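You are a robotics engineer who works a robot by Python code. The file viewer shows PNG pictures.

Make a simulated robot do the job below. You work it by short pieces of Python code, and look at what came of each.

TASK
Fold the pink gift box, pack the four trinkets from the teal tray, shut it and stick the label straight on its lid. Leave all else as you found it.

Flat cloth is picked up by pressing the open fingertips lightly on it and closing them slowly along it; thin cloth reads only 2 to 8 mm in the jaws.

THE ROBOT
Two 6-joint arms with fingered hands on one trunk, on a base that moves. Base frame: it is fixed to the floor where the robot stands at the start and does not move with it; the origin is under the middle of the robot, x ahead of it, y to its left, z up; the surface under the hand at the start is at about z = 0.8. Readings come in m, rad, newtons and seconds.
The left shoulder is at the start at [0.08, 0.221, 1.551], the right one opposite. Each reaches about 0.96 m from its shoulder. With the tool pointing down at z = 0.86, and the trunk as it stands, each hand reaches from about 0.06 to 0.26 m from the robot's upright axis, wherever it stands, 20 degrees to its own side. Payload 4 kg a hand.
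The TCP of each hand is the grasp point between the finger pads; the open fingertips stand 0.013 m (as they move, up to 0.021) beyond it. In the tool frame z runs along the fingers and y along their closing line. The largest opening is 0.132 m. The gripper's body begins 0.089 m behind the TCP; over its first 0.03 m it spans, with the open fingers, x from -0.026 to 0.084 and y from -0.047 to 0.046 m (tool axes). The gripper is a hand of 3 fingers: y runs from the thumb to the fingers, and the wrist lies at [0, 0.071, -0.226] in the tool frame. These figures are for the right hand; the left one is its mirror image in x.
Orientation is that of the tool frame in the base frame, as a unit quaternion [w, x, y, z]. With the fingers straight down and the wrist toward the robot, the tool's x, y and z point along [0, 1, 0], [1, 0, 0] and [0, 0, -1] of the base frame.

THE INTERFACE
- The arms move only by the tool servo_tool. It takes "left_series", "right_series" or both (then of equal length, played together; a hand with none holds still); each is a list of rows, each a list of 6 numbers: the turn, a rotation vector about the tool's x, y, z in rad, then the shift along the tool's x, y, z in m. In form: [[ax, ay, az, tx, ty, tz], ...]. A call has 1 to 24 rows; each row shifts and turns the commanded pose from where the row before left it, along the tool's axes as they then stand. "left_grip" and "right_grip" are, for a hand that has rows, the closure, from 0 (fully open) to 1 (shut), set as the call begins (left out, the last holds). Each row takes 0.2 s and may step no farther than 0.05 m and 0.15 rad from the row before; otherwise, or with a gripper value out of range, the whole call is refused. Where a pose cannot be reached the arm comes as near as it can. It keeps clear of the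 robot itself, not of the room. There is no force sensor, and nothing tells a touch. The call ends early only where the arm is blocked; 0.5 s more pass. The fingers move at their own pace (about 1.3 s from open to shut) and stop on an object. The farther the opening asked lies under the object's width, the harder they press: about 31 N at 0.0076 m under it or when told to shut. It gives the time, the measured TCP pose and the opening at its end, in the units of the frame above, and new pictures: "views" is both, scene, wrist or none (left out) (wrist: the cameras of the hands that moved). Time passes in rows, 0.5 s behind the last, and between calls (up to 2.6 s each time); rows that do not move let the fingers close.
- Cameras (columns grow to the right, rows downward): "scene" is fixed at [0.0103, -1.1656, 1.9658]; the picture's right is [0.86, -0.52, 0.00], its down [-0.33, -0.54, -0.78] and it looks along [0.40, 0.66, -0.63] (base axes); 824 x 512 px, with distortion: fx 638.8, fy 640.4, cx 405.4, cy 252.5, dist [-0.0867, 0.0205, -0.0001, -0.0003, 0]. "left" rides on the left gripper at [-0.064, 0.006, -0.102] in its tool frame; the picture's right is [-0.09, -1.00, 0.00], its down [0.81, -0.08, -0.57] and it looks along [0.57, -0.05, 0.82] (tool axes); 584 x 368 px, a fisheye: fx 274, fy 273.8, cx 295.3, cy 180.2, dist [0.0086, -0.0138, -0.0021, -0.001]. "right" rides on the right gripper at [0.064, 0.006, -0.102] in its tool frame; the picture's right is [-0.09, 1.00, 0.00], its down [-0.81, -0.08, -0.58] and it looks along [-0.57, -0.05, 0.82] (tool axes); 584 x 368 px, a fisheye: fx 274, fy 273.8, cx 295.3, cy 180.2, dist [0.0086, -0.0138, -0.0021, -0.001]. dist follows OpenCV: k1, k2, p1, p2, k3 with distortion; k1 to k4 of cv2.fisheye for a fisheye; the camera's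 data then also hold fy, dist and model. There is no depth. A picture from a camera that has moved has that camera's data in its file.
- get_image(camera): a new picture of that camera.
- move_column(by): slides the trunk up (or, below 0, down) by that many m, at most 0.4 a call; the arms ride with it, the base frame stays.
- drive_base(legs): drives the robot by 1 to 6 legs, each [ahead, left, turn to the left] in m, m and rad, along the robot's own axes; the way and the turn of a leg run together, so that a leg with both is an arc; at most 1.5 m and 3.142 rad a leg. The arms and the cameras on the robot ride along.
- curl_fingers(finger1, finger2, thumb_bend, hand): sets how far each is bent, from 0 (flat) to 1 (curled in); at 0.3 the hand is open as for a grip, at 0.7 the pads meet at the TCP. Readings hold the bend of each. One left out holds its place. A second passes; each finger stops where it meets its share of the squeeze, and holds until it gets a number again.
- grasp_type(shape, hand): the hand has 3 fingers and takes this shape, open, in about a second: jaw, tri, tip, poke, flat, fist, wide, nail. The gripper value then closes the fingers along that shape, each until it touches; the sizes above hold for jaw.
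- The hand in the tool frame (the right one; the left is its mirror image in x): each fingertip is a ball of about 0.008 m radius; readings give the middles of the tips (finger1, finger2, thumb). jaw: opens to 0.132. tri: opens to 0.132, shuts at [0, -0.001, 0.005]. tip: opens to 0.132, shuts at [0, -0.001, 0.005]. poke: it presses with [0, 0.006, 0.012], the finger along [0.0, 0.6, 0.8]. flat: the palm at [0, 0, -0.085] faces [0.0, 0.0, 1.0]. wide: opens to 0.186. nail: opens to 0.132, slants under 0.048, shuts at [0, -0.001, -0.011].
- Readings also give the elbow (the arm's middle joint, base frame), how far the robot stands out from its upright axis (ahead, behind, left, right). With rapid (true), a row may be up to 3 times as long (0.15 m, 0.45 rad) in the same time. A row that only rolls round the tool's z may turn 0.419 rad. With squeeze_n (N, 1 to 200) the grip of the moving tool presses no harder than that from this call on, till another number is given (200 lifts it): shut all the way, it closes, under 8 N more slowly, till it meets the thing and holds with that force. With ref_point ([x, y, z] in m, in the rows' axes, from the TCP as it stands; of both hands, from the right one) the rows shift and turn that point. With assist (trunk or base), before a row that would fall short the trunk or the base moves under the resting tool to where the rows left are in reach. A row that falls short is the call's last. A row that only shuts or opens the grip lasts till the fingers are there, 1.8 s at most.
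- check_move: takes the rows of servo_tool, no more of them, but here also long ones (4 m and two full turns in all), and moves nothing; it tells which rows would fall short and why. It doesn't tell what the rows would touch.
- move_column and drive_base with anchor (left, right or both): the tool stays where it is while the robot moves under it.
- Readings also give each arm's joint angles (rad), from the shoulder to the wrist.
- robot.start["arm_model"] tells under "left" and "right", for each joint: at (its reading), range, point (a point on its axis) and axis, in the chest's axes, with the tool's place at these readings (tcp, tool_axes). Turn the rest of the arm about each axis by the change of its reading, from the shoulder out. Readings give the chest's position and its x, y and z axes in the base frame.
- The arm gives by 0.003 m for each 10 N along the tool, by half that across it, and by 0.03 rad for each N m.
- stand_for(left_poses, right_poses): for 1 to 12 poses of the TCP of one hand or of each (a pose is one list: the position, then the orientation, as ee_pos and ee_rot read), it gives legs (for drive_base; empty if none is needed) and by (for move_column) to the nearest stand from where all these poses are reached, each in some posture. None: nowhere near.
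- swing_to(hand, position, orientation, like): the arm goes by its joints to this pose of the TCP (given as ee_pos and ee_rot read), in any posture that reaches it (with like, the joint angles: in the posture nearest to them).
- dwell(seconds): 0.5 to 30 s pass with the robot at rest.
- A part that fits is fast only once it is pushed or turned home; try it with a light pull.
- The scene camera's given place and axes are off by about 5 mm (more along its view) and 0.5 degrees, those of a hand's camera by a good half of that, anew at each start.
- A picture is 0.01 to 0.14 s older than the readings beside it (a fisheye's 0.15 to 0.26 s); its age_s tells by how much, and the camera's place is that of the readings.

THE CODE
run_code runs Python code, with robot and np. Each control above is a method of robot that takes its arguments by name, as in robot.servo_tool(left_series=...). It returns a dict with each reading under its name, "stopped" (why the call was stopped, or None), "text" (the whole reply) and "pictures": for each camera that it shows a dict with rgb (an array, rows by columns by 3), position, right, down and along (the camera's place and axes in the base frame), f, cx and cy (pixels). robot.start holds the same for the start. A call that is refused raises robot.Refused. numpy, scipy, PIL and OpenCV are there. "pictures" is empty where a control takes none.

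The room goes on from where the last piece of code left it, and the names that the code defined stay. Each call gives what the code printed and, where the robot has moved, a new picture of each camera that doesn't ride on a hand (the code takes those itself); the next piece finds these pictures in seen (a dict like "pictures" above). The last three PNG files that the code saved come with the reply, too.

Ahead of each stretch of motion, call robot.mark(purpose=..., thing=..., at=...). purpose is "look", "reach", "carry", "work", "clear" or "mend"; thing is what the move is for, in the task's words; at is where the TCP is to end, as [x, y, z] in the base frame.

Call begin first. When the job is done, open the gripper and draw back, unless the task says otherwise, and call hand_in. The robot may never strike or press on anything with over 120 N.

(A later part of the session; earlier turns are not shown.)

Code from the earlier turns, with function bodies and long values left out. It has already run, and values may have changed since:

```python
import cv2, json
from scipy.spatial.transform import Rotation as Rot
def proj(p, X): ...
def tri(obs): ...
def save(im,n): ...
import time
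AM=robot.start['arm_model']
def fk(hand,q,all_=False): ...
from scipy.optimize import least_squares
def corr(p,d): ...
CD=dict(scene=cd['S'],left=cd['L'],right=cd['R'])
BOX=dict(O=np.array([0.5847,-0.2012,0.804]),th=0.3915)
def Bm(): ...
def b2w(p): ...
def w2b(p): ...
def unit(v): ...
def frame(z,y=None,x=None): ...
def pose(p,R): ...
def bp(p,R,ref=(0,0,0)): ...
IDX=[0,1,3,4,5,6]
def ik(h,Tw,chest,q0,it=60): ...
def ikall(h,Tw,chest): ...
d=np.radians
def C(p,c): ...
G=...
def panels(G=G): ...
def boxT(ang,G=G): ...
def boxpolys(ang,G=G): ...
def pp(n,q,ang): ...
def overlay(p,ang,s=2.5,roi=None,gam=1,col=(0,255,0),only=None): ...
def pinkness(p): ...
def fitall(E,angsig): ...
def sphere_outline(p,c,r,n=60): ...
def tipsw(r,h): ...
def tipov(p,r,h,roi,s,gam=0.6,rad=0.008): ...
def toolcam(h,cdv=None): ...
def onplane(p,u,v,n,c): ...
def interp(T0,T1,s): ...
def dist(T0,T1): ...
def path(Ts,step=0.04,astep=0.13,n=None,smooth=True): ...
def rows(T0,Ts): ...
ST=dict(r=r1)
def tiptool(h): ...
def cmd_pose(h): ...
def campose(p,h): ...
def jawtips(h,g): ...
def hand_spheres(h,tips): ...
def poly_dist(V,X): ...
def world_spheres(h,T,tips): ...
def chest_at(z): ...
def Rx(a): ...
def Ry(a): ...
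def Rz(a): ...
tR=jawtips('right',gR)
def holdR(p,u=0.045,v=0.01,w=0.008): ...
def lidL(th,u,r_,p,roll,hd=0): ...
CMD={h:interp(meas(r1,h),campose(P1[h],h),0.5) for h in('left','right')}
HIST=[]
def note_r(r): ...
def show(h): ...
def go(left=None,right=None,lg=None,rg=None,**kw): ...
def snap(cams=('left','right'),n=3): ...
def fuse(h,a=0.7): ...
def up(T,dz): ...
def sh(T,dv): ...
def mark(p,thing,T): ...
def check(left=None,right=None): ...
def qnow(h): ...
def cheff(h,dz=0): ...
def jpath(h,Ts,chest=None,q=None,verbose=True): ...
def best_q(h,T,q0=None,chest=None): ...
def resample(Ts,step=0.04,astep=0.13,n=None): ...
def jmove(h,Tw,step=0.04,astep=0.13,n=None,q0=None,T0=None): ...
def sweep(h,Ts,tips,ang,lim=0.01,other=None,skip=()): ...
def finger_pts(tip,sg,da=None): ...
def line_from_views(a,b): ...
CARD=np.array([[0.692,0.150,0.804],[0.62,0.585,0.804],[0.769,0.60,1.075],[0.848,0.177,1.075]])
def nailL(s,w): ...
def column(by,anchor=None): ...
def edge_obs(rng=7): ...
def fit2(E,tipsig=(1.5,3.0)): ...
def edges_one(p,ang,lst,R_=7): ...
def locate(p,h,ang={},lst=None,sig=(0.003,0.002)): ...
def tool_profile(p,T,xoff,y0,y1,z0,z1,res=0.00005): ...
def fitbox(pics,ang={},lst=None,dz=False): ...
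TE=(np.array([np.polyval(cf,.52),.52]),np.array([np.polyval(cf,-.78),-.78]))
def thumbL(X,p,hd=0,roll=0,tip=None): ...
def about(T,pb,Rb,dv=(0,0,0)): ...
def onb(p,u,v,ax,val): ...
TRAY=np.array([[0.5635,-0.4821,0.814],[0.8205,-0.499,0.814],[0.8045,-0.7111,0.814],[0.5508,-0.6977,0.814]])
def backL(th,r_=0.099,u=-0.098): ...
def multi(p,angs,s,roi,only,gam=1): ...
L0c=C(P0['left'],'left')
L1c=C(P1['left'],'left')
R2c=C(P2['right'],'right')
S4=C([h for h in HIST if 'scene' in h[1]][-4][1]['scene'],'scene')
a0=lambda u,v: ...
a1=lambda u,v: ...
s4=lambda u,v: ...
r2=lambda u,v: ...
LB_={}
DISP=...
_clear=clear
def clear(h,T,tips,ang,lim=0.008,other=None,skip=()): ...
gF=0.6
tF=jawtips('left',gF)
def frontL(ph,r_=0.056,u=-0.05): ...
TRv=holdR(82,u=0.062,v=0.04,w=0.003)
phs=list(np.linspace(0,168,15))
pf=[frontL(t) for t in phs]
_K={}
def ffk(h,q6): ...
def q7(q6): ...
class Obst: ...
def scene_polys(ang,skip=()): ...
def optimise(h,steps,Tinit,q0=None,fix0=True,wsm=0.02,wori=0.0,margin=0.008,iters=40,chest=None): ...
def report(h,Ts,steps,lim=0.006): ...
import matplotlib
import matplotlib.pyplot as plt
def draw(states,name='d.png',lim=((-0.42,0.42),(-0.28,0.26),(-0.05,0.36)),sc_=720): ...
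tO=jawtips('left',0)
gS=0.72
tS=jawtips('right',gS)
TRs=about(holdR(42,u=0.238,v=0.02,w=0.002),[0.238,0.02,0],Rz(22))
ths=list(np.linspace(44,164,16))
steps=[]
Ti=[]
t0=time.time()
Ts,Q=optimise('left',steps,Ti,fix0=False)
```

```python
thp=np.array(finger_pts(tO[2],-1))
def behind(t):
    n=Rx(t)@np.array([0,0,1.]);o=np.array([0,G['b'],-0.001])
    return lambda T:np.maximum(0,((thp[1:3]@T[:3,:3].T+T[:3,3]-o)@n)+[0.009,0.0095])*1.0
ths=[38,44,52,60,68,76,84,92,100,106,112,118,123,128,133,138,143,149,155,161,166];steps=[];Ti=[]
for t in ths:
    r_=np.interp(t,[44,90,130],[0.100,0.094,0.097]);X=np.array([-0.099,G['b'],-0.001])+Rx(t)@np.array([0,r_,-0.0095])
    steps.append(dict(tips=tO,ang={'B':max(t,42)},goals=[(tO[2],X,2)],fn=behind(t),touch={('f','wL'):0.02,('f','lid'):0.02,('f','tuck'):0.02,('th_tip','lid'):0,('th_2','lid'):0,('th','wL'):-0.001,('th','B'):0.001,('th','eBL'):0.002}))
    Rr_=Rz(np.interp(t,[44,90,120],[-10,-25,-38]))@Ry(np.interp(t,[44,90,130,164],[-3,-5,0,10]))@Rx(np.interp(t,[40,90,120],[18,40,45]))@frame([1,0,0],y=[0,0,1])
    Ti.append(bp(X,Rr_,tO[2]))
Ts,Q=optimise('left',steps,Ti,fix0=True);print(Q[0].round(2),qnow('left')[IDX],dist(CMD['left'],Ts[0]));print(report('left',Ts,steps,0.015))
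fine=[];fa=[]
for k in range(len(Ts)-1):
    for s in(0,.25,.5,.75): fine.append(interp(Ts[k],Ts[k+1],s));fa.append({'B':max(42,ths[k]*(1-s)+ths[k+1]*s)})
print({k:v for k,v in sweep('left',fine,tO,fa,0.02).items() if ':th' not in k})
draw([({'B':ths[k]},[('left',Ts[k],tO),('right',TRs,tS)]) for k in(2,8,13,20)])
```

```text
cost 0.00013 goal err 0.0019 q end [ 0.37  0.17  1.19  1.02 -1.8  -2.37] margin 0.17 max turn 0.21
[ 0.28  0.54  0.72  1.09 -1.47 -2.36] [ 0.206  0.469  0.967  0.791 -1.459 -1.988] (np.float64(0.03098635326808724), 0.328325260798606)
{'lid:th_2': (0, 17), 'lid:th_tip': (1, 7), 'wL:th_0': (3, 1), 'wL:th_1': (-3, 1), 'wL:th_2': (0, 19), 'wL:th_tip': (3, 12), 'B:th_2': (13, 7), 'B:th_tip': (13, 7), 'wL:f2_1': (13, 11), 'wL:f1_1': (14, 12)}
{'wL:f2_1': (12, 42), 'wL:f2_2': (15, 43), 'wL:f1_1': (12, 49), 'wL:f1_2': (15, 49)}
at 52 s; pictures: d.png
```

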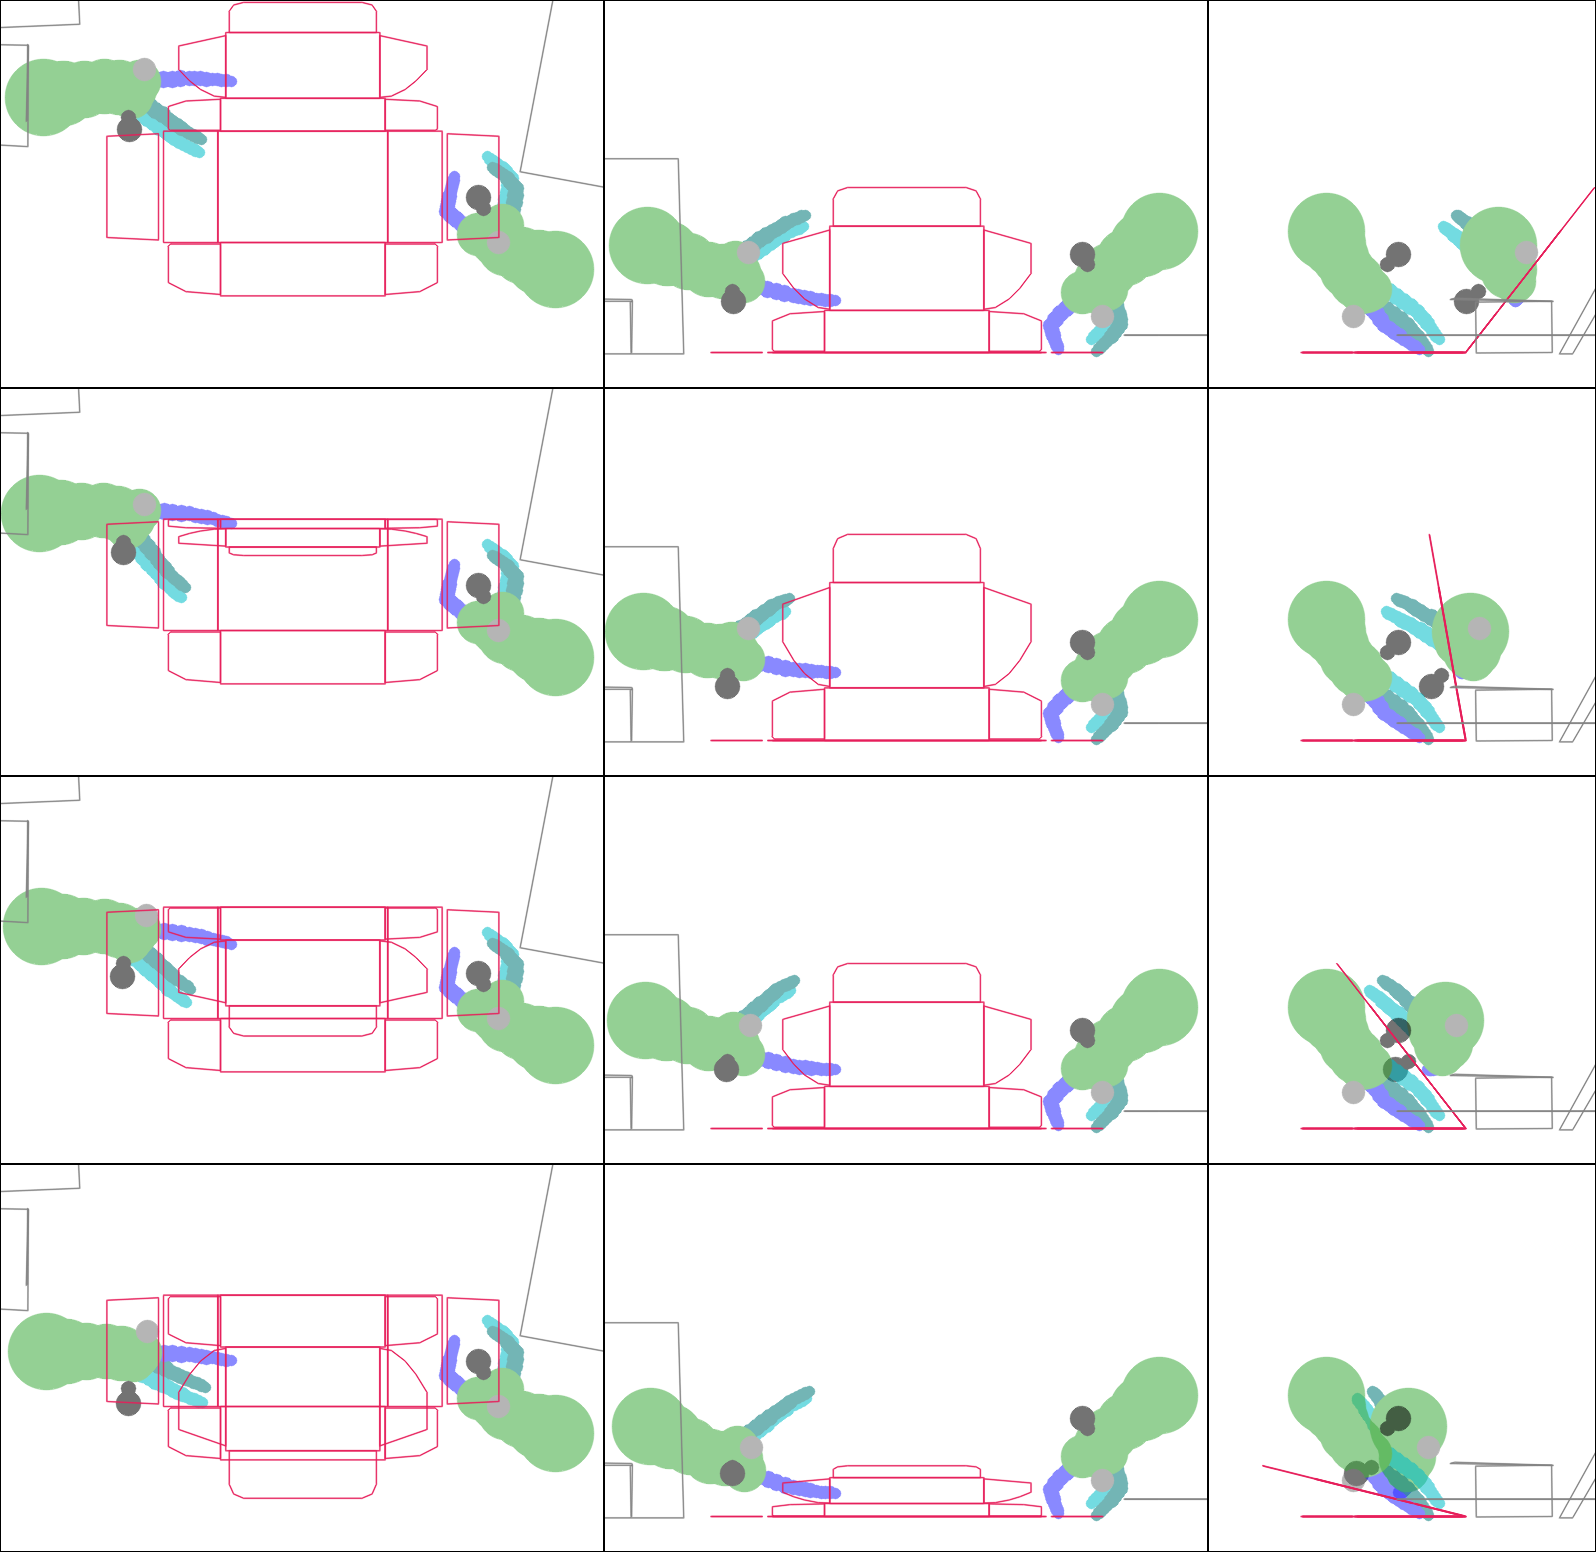

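```python
TRs=about(holdR(42,u=0.234,v=0.012,w=0.002),[0.234,0.012,0],Rz(22))
pr=path([CMD['right'],sh(CMD['right'],[0.01,-0.003,0.028]),up(TRs,0.035),TRs],0.03,0.1);jpath('right',pr)
print(sweep('right',pr[1:-1],tR,{'B':42},0.012))
TB=Ts;thB=ths
pl=path([CMD['left'],TB[0]],n=4);print(sweep('left',pl,tO,{'B':42},0.01))
mark('reach','pink gift box',TRs)
go(pl,pr,lg=0.0,rg=gS)
V=snap(('left','right','scene'))
LS=[('F',2)]+[(n+s,i) for s in 'LR' for n,i in [('eF',2),('eF',3),('eF',4),('i',0),('i',1),('i',2)]]
qs=fitbox([V['scene']],lst=LS)
save(overlay(qs[0],{'B':42},4,(270,200,550,450)),'b.png')
save(np.vstack([overlay(V['left'],{'B':42},2),overlay(V['right'],{'B':42},2)]),'a.png')
```

```text
right n 9 bad [] margin 0.43 maxstep 0.29 end [ 0.39 -0.25  1.76  0.97 -1.53  0.4 ] elbow [ 0.22 -0.44  0.22]
{}
{'wL:th_0': (4, 3), 'wL:th_1': (0, 3), 'lid:th_2': (9, 3), 'wL:th_2': (7, 3)}
left t 55.1 tcp [-0.1149  0.1311  0.1196] err mm [-0.8 -2.2  0.8] deg [-0.  -0.2  0.1] gap 0.131 q [ 0.27  0.52  0.74  1.09 -1.46 -2.34] 
   tips tool [[-12.8, 74.2, 4.9], [12.3, 73.9, 5.4], [-0.2, -75.0, 4.2]] box [[-121.5, 89.3, 182.0], [-120.9, 112.3, 192.0], [-99.3, 160.8, 52.3]]
right t 55.1 tcp [0.2321 0.0136 0.0144] err mm [-1.4  1.1  4.9] deg [ 0.9 -0.5  0.2] gap 0.0369 q [ 0.37 -0.25  1.78  0.95 -1.52  0.4 ] 
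   tips tool [[12.2, 26.6, 5.6], [-11.9, 25.9, 4.7], [0.5, -28.0, 3.6]] box [[251.3, 34.6, 23.0], [258.9, 19.8, 5.5], [205.4, 6.0, 9.0]]
box {'O': array([ 0.505 , -0.1802,  0.8059]), 'th': np.float64(0.13467179935097315)} 7.7161257222434205 [81]
at 55 s; pictures: scene, b.png, a.png
```

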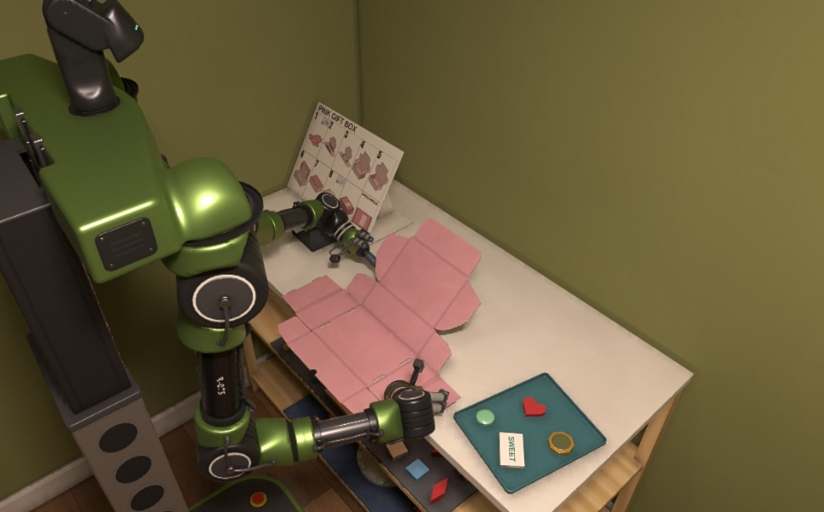

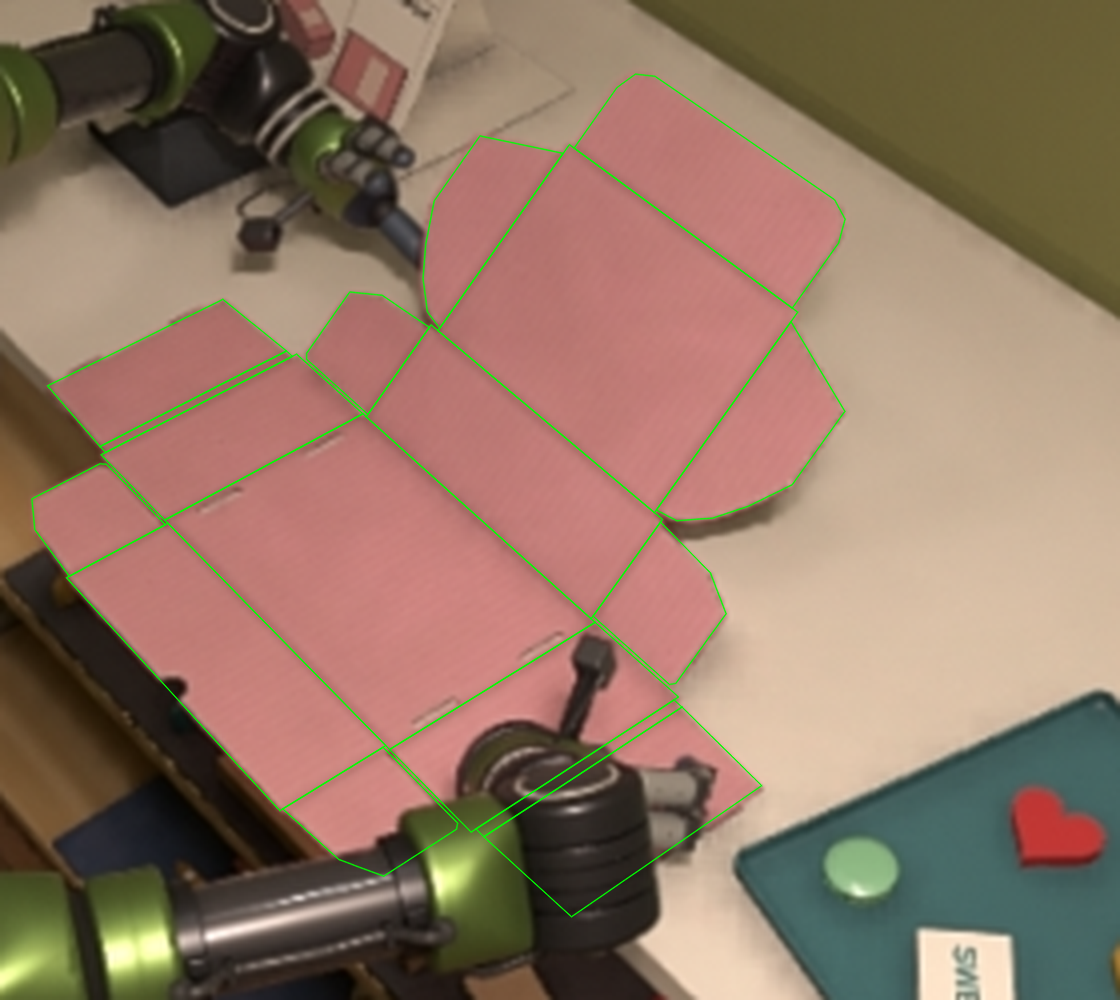

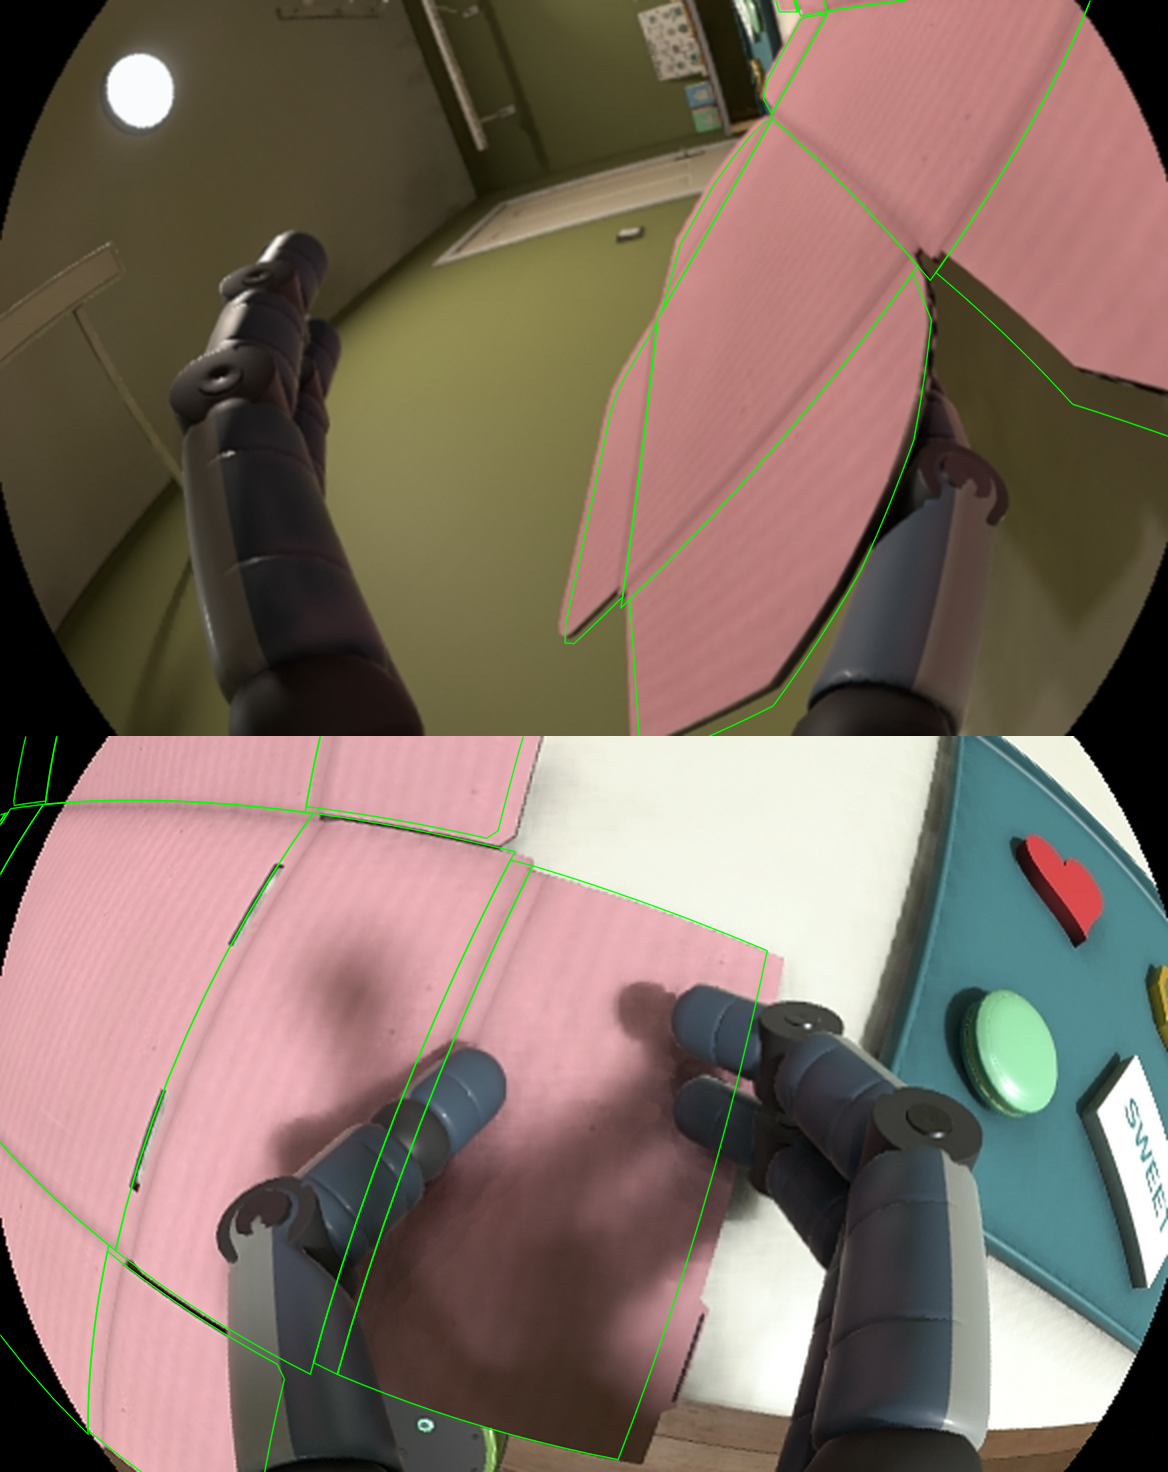

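```python
BOX['O'][:2]=[0.5058,-0.1851];BOX['th']=0.1228
LW=[('tuck',1),('tuck',4),('tuck',7)]+[(n+s,i) for s in 'LR' for n,i in [('eB',2),('eB',3),('eB',4),('w',2),('w',3),('w',4),('w',5),('w',6)]]
LF=LS+[('oL',2),('oR',2),('oL',0),('oR',0)]
qs=fitbox([V['left'],V['right']],{'B':42.3},LW+LF)
def retie(p,ang,lst):
    for it in range(2):
        q=C(p,'scene');E=edges_one(q,ang,lst,4);X=b2w(np.array([e[0] for e in E]));px=np.array([e[1] for e in E]);nr=np.array([e[2] for e in E]);c0=CD['scene'].copy()
        def rs(x):
            e=np.sum((proj(corr(p,c0+x),X)-px)*nr,1)/0.6
            return np.r_[np.sign(e)*np.sqrt(2*(np.sqrt(1+e*e)-1)),x[:3]/0.003,x[3:]/0.004]
        so=least_squares(rs,np.zeros(6),x_scale='jac');CD['scene']=c0+so.x;print(len(E),so.x)
CDs_old=CD['scene'].copy()
retie(HIST[-1][1]['scene'],{'B':42.3},LW+LS)
save(overlay(C(HIST[-1][1]['scene'],'scene'),{'B':42.3},4,(270,200,550,450)),'b.png')
save(np.vstack([overlay(qs[0],{'B':42.3},2),overlay(qs[1],{'B':42.3},2)]),'a.png')
```

```text
box {'O': array([ 0.5052, -0.1831,  0.8059]), 'th': np.float64(0.12829918360154446)} 7.3510017353425585 [104, 34]
169 [-0.0002  0.0036  0.0054 -0.0025  0.0003 -0.0028]
170 [-0.0007  0.0013  0.0003 -0.002  -0.0013 -0.0003]
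at 55 s; pictures: b.png, a.png
```

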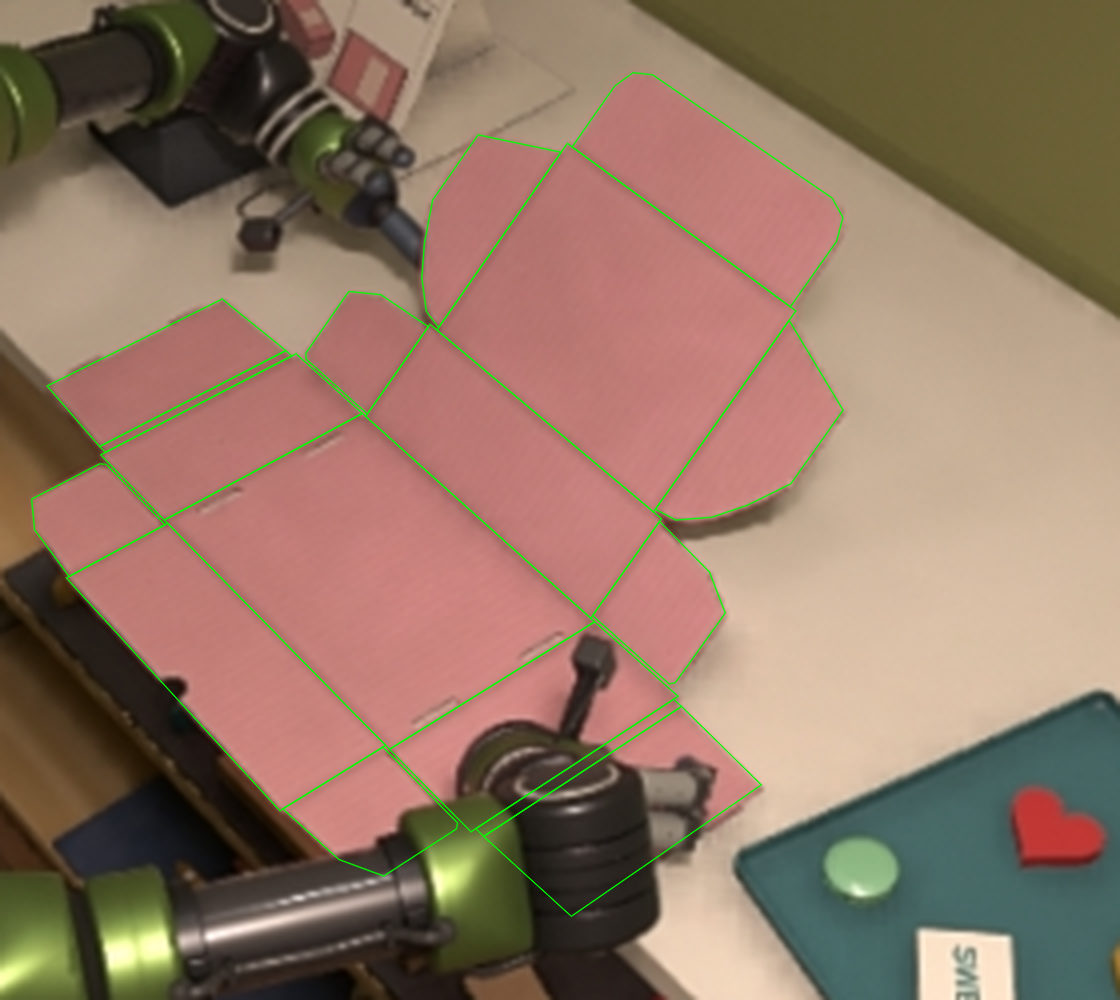

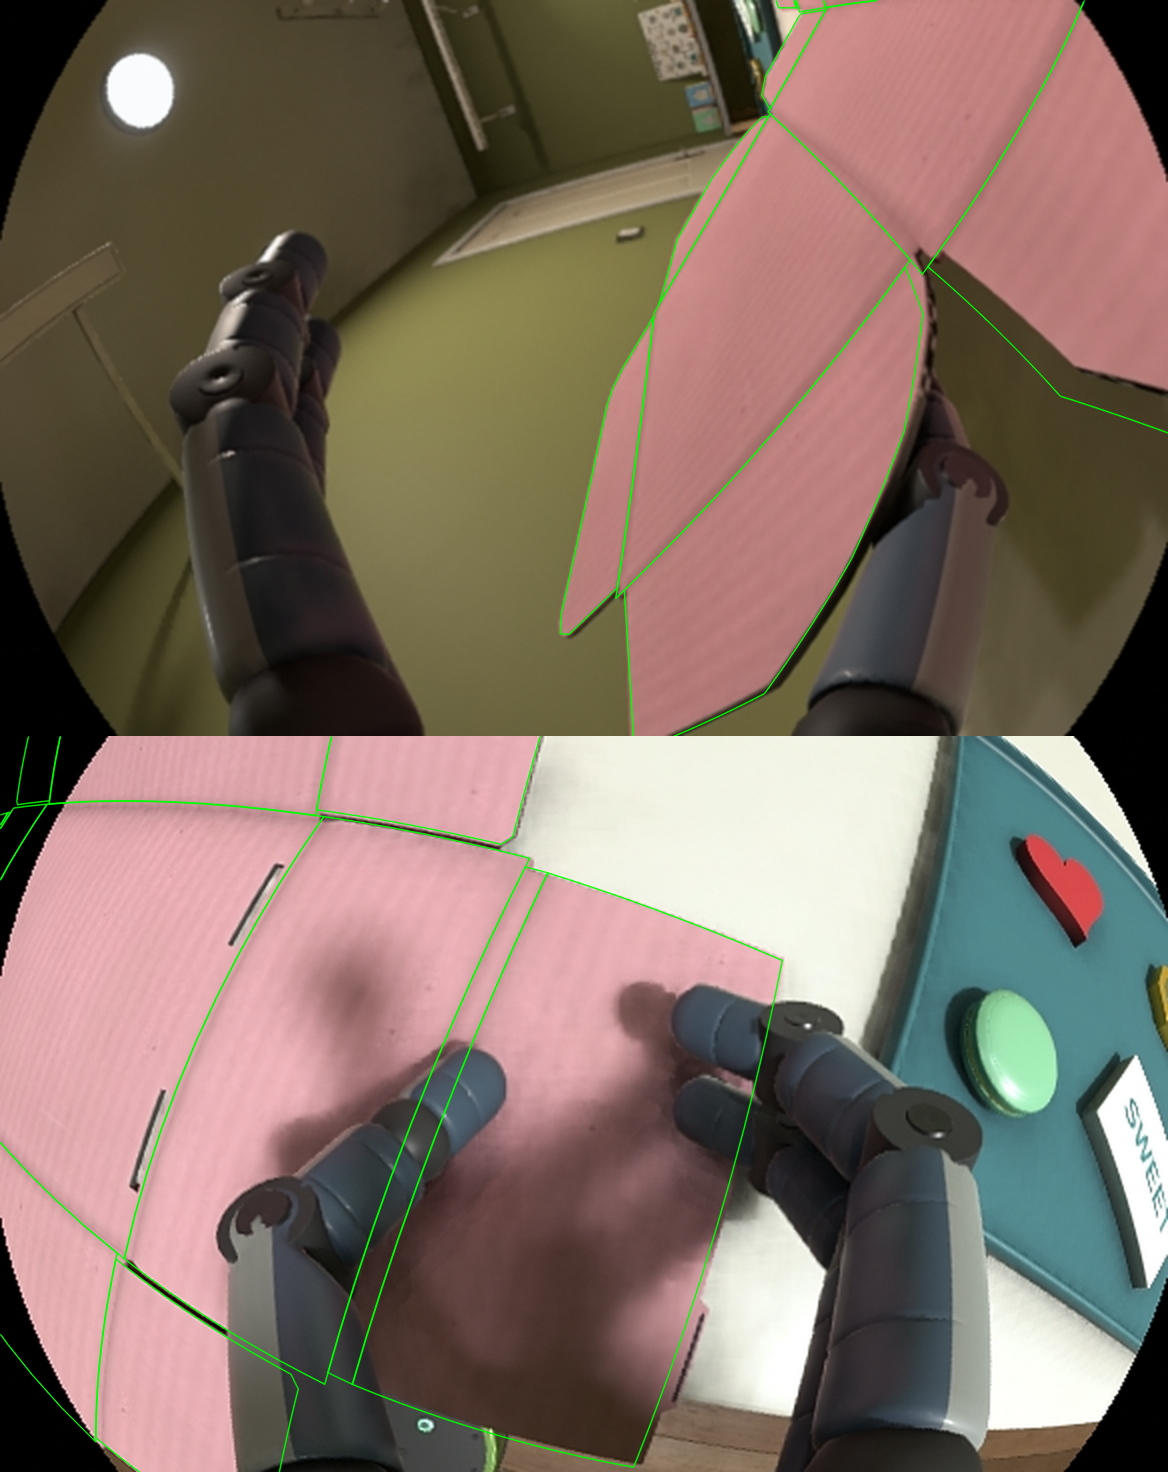

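```python
def densify(Ts,T0=None,step=0.04,astep=0.14):
    out=[];T0=Ts[0] if T0 is None else T0
    for T in Ts:
        dd,da=dist(T0,T);n=max(1,int(np.ceil(max(dd/step,da/astep)-1e-9)));out+=[interp(T0,T,(i+1)/n) for i in range(n)];T0=T
    return out
pl=densify(TB[1:12],CMD['left'])
mark('work','pink gift box',TB[-1])
go(pl,[up(CMD['right'],-0.0025)])
V=snap(('left','right','scene'))
save(overlay(V['scene'],{'B':118},4,(270,200,550,450)),'b.png')
save(np.vstack([overlay(V['left'],{'B':118},2),overlay(V['right'],{'B':118},2)]),'a.png')
```

```text
left t 58.2 tcp [-0.1372 -0.      0.1403] err mm [-1.3 -1.1  0.4] deg [ 0.1 -0.1 -0. ] gap 0.131 q [ 0.33  0.36  1.    1.18 -1.83 -2.74] 
   tips tool [[-12.8, 74.2, 4.9], [12.3, 73.9, 5.4], [-0.1, -73.5, 3.9]] box [[-170.8, -52.7, 182.6], [-164.1, -36.2, 200.3], [-99.6, 39.3, 90.7]]
right t 58.2 tcp [0.2363 0.012  0.0147] err mm [0.7 0.4 7.7] deg [ 1.1 -0.9  0.2] gap 0.0359 q [ 0.37 -0.25  1.78  0.95 -1.51  0.4 ] 
   tips tool [[12.2, 26.6, 5.6], [-12.8, 26.7, 6.0], [0.5, -28.0, 3.6]] box [[255.6, 32.9, 23.5], [264.0, 18.8, 4.6], [209.6, 4.6, 9.1]]
at 58 s; pictures: scene, b.png, a.png
```

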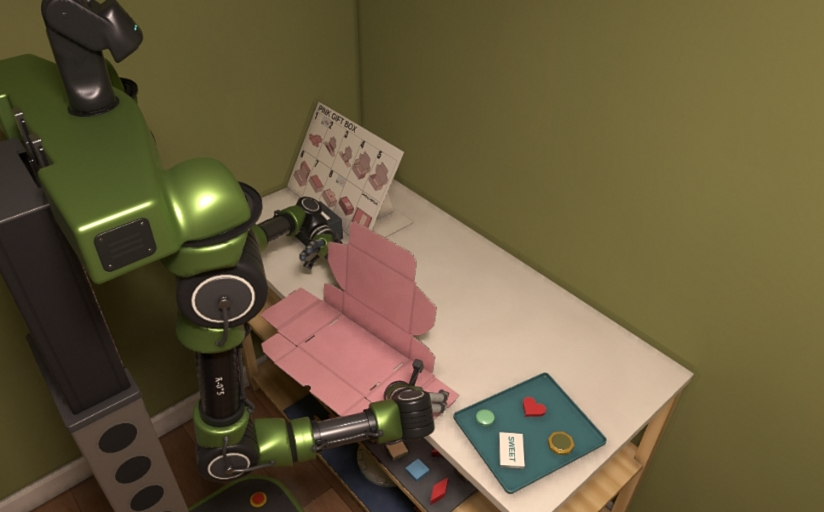

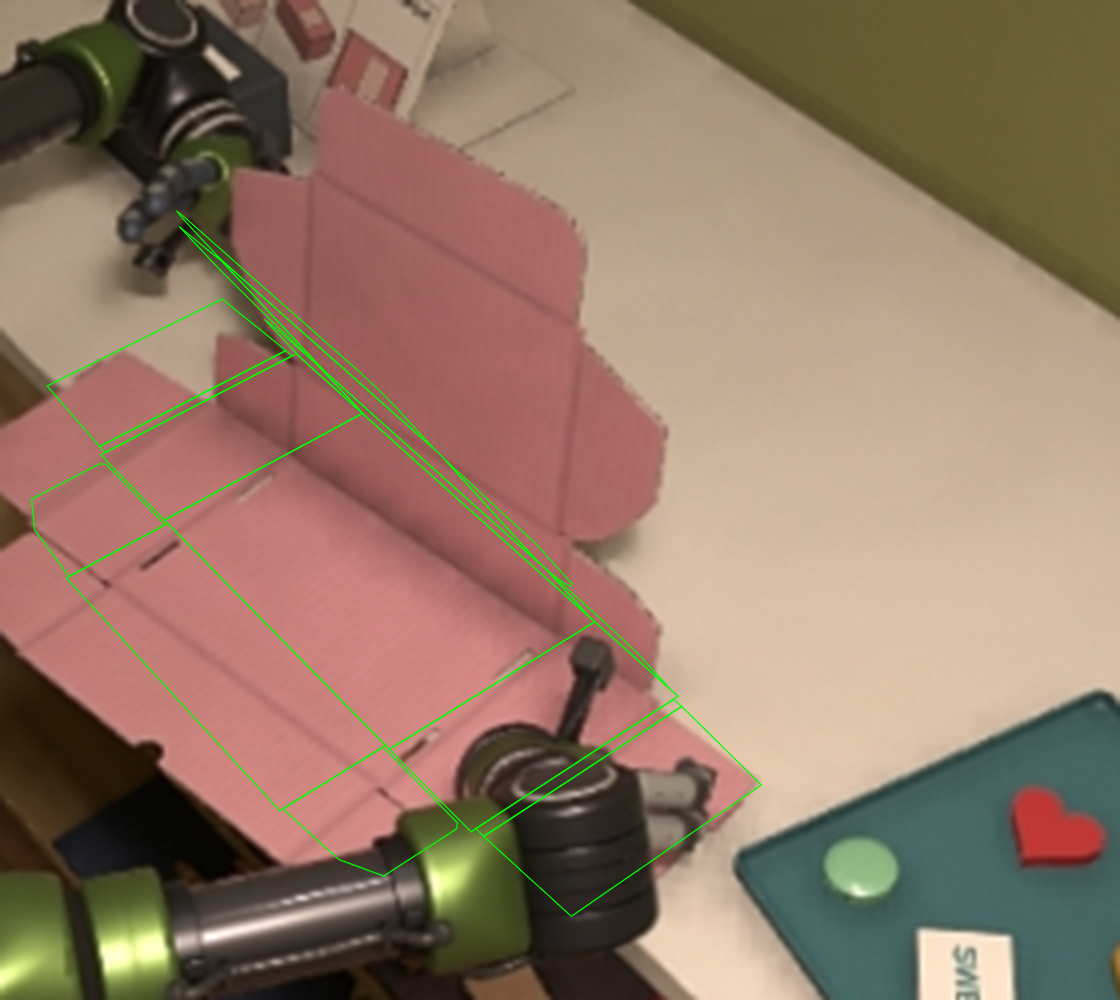

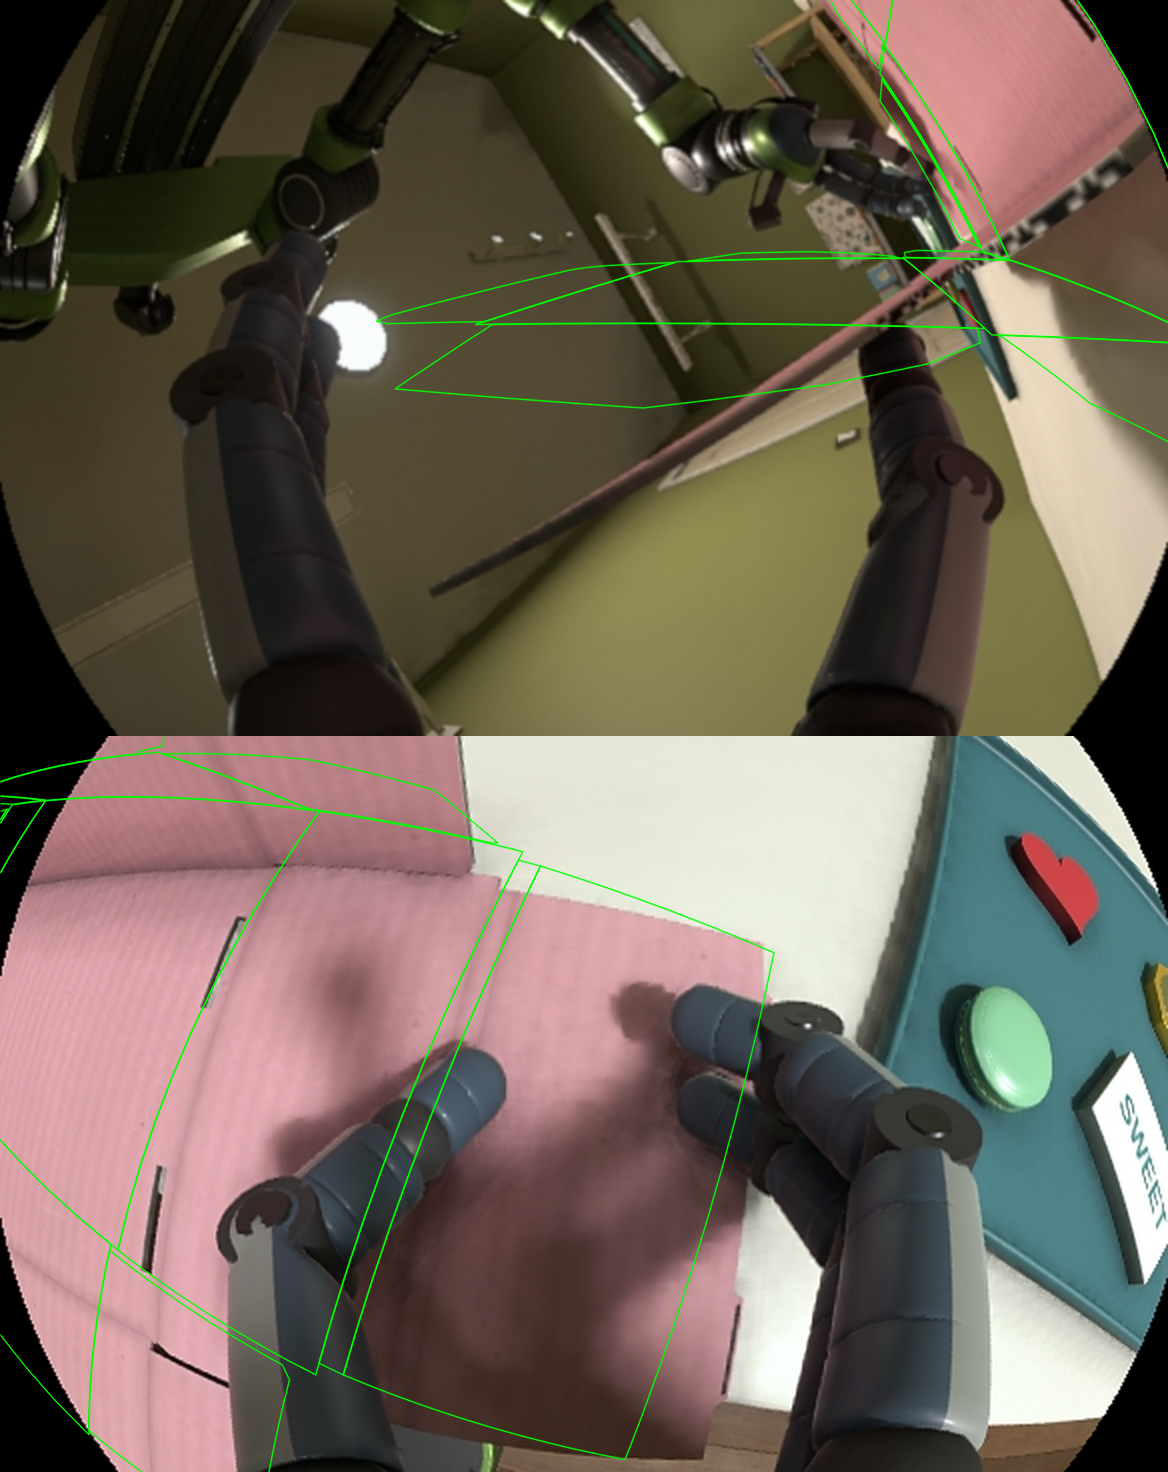

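```python
def fitang(pics,ang,free,lst,move=True,Rs=(9,4)):
    ang=dict(ang)
    for R_ in Rs:
        Vp=boxpolys(ang);Es=[]
        for p in pics:
            E=[]
            for n,i in lst:
                for X,px,nr in edges_one(p,ang,[(n,i)],R_ if p['model']=='fisheye' else min(R_,4)):
                    A,B_=Vp[n][i],Vp[n][(i+1)%len(Vp[n])];E.append((n,i,np.linalg.norm(X-A)/np.linalg.norm(B_-A),px,nr))
            Es.append(E)
        O0=BOX['O'].copy();t0=BOX['th'];a0_=dict(ang);nf=len(free)
        def rs(x):
            if move: BOX['O']=O0+[x[0],x[1],0];BOX['th']=t0+x[2]
            ang.update({k:a0_.get(k,0)+x[3+j] for j,k in enumerate(free)});Vq=boxpolys(ang);out=list(x[:3]/0.05)+list(x[3:3+nf]/20)
            for k,(p,E) in enumerate(zip(pics,Es)):
                v=x[3+nf+6*k:9+nf+6*k];out+=list(v[:3]/0.002)+list(v[3:]/0.0015)
                if not E: continue
                X=np.array([Vq[n][i]+t*(Vq[n][(i+1)%len(Vq[n])]-Vq[n][i]) for n,i,t,_,_ in E])
                e=np.sum((proj(corr(p,v),b2w(X))-np.array([e[3] for e in E]))*np.array([e[4] for e in E]),1)/0.8
                out+=list(np.sign(e)*np.sqrt(2*(np.sqrt(1+e*e)-1)))
            return np.array(out)
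        so=least_squares(rs,np.zeros(3+nf+6*len(pics)),x_scale='jac');rs(so.x)
    print('box',BOX['O'],round(np.degrees(BOX['th']),2),{k:round(float(v),1) for k,v in ang.items()},[len(E) for E in Es])
    return ang,[corr(p,so.x[3+nf+6*k:9+nf+6*k]) for k,p in enumerate(pics)]
def fitpts(obs,ang,free,move=True):
    """obs: (picture, panel, flat (u,v), pixel)"""
    ang=dict(ang);a0_=dict(ang);O0=BOX['O'].copy();t0=BOX['th']
    def rs(x):
        if move: BOX['O']=O0+[x[0],x[1],0];BOX['th']=t0+x[2]
        ang.update({k:a0_.get(k,0)+x[3+j] for j,k in enumerate(free)});Tn=boxT(ang)[1]
        return np.r_[np.concatenate([proj(p,b2w((Tn[n]@np.r_[q,0,1])[:3]))-px for p,n,q,px in obs]),x[:3]/0.1,x[3:]/100]
    so=least_squares(rs,np.zeros(3+len(free)),x_scale='jac');rs(so.x)
    print('box',BOX['O'],round(np.degrees(BOX['th']),2),{k:round(float(v),1) for k,v in ang.items()},'res',np.hypot(*so.fun[:2*len(obs)].reshape(-1,2).T).round(1))
    return ang
BOXprev={k:np.copy(v) for k,v in BOX.items()}
cp=lambda u,v,roi=(270,200),s=4:np.array([roi[0]+u/s-.5,roi[1]+v/s-.5])
Sx=V['scene']
ang=fitpts([(Sx,'iL',(-G['ie'],0.0705),cp(124,349)),(Sx,'base',(-G['a'],-G['b']),cp(108,584)),(Sx,'iR',(G['ie'],0.0705),cp(760,783)),(Sx,'wR',(G['we'],0.2695),cp(666,428)),(Sx,'wL',(-G['we'],0.2695),cp(233,169)),(V['right'],'iR',(G['ie'],0.0705),np.array([762/2,(942-736)/2]))],{'B':82},['B'])
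ang,qs=fitang([V['scene'],V['right']],ang,['B'],LW+LF)
save(overlay(qs[0],ang,4,(250,200,530,450)),'b.png')
print(w2b(tipsw(ST['r'],'left')),w2b(tipsw(ST['r'],'right')),w2b([np.r_[t,0.8] for t in TE]))
```

```text
box [ 0.4676 -0.1982  0.8059] 16.16 {'B': 83.9} res [0.5 0.2 1.  0.3 0.3 0.1]
box [ 0.4664 -0.1992  0.8059] 16.66 {'B': 83.4} [213, 32]
[[-0.1813  0.0174  0.1826]
 [-0.1721  0.0327  0.2003]
 [-0.0962  0.0967  0.0907]] [[0.2533 0.0329 0.0235]
 [0.2592 0.0176 0.0046]
 [0.2033 0.0124 0.0091]] [[-0.7256  0.0838 -0.0059]
 [ 0.5787 -0.0923 -0.0059]]
at 58 s; pictures: b.png
```

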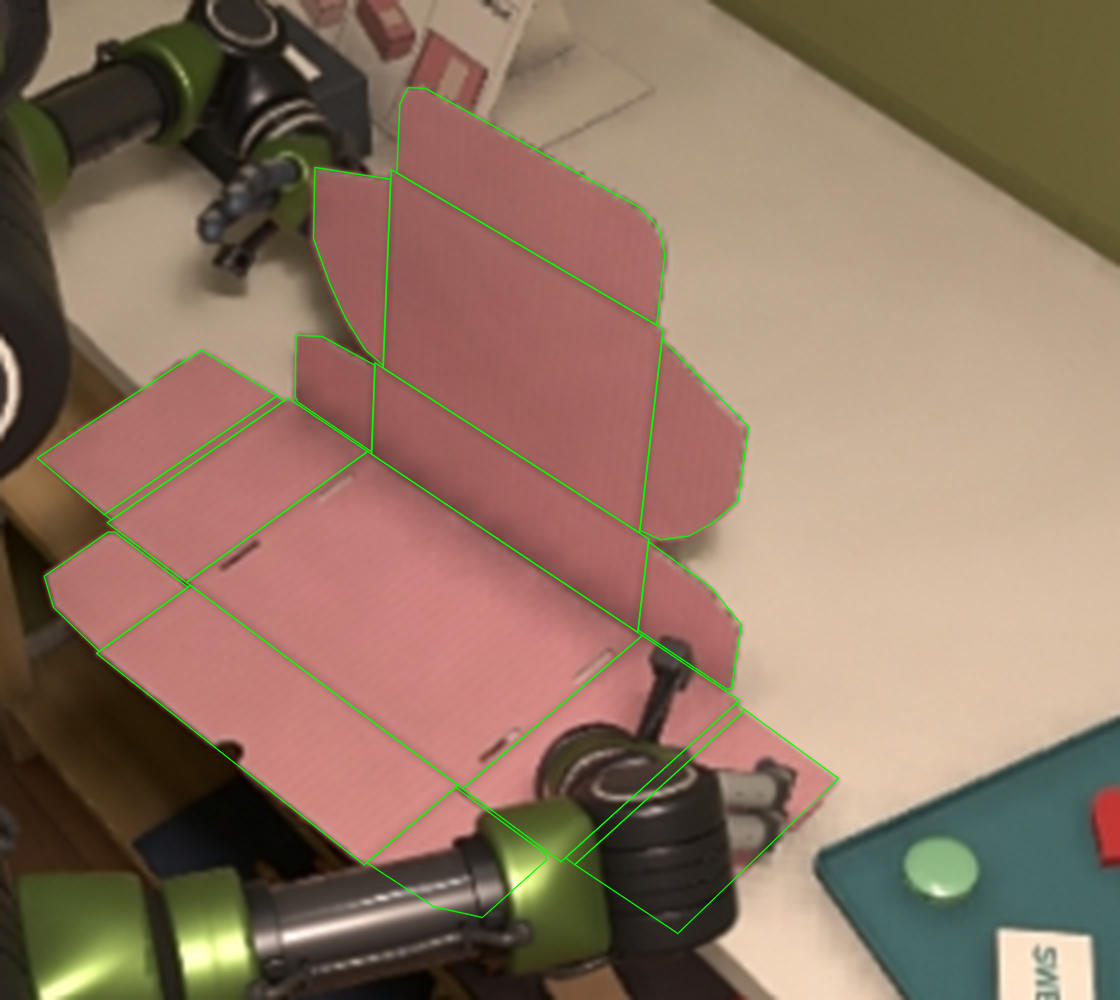

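```python
tpw=w2b(tipsw(ST['r'],'right'));ax=unit(np.cross(tpw[1]-tpw[2],[0,0,1]))
TRs2=about(CMD['right'],tpw[1],Rot.from_rotvec(ax*d(5.5)).as_matrix())
print(w2b(tS@TRs2[:3,:3].T+TRs2[:3,3]),w2b(tS@CMD['right'][:3,:3].T+CMD['right'][:3,3]))
ths=[88,94,101,108,113,118,123,128,133,138,143,149,155,161,166];steps=[];Ti=[]
for t in ths:
    r_=np.interp(t,[83,108,166],[0.094,0.090,0.088]);X=np.array([-0.097,G['b'],-0.001])+Rx(t)@np.array([0,r_,-0.0095])
    steps.append(dict(tips=tO,ang={'B':t},goals=[(tO[2],X,2)],fn=behind(t),touch={('f','wL'):0.022,('f','lid'):0.02,('f','tuck'):0.02,('th_tip','lid'):0,('th_2','lid'):0,('th','wL'):-0.001,('th','B'):0.001,('th','eBL'):0.002}))
    Ti.append(bp(X,Bm().T@CMD['left'][:3,:3],tO[2]))
TB2,Q=optimise('left',steps,Ti,fix0=True);print(report('left',TB2,steps,0.015));thB2=ths
fine=[];fa=[]
for k in range(len(TB2)-1):
    for s in(0,.25,.5,.75): fine.append(interp(TB2[k],TB2[k+1],s));fa.append({'B':ths[k]*(1-s)+ths[k+1]*s})
print({k:v for k,v in sweep('left',fine,tO,fa,0.02).items() if ':th' not in k})
print([sweep('right',[TRs2],tS,{'B':b_},0.02,skip=('iR','oR','sR','table')) for b_ in(120,135,150,166)])
```

```text
[[ 0.2518  0.032   0.0148]
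 [ 0.2587  0.0169 -0.0025]
 [ 0.2036  0.0122 -0.004 ]] [[ 0.2528  0.0321  0.0153]
 [ 0.258   0.0168 -0.0024]
 [ 0.2031  0.0122  0.0014]]
cost 0.00003 goal err 0.0011 q end [ 0.42  0.04  1.23  1.14 -1.81 -2.51] margin 0.16 max turn 0.20
{'B:th_2': (3, 6), 'B:th_tip': (8, 11), 'lid:th_2': (0, 7), 'lid:th_tip': (1, 1), 'wL:th_1': (1, 7), 'wL:th_2': (0, 8), 'wL:th_tip': (5, 4), 'eBL:th_2': (4, 6), 'B:th_1': (8, 6), 'eBL:th_0': (1, 6), 'eBL:th_1': (1, 6), 'eBL:palm': (11, 6), 'table:cuff': (10, 5), 'lid:th_1': (14, 6), 'iL:palm': (14, 14), 'iL:cam': (14, 14)}
{'eBL:palm': (11, 22), 'iL:cam': (15, 55), 'table:cam': (18, 16), 'wL:f2_2': (14, 18), 'wL:f2_tip': (15, 18), 'table:cuff': (10, 20), 'wL:f1_2': (15, 21), 'wL:f1_tip': (15, 21), 'iL:palm': (15, 55), 'table:palm': (17, 55)}
[{}, {}, {'wR:palm': (14, 0)}, {'eBR:th_2': (17, 0), 'eBR:th_tip': (19, 0), 'wR:th_0': (10, 0), 'wR:th_1': (11, 0)}]
at 58 s; pictures: none, as the robot has not moved
```

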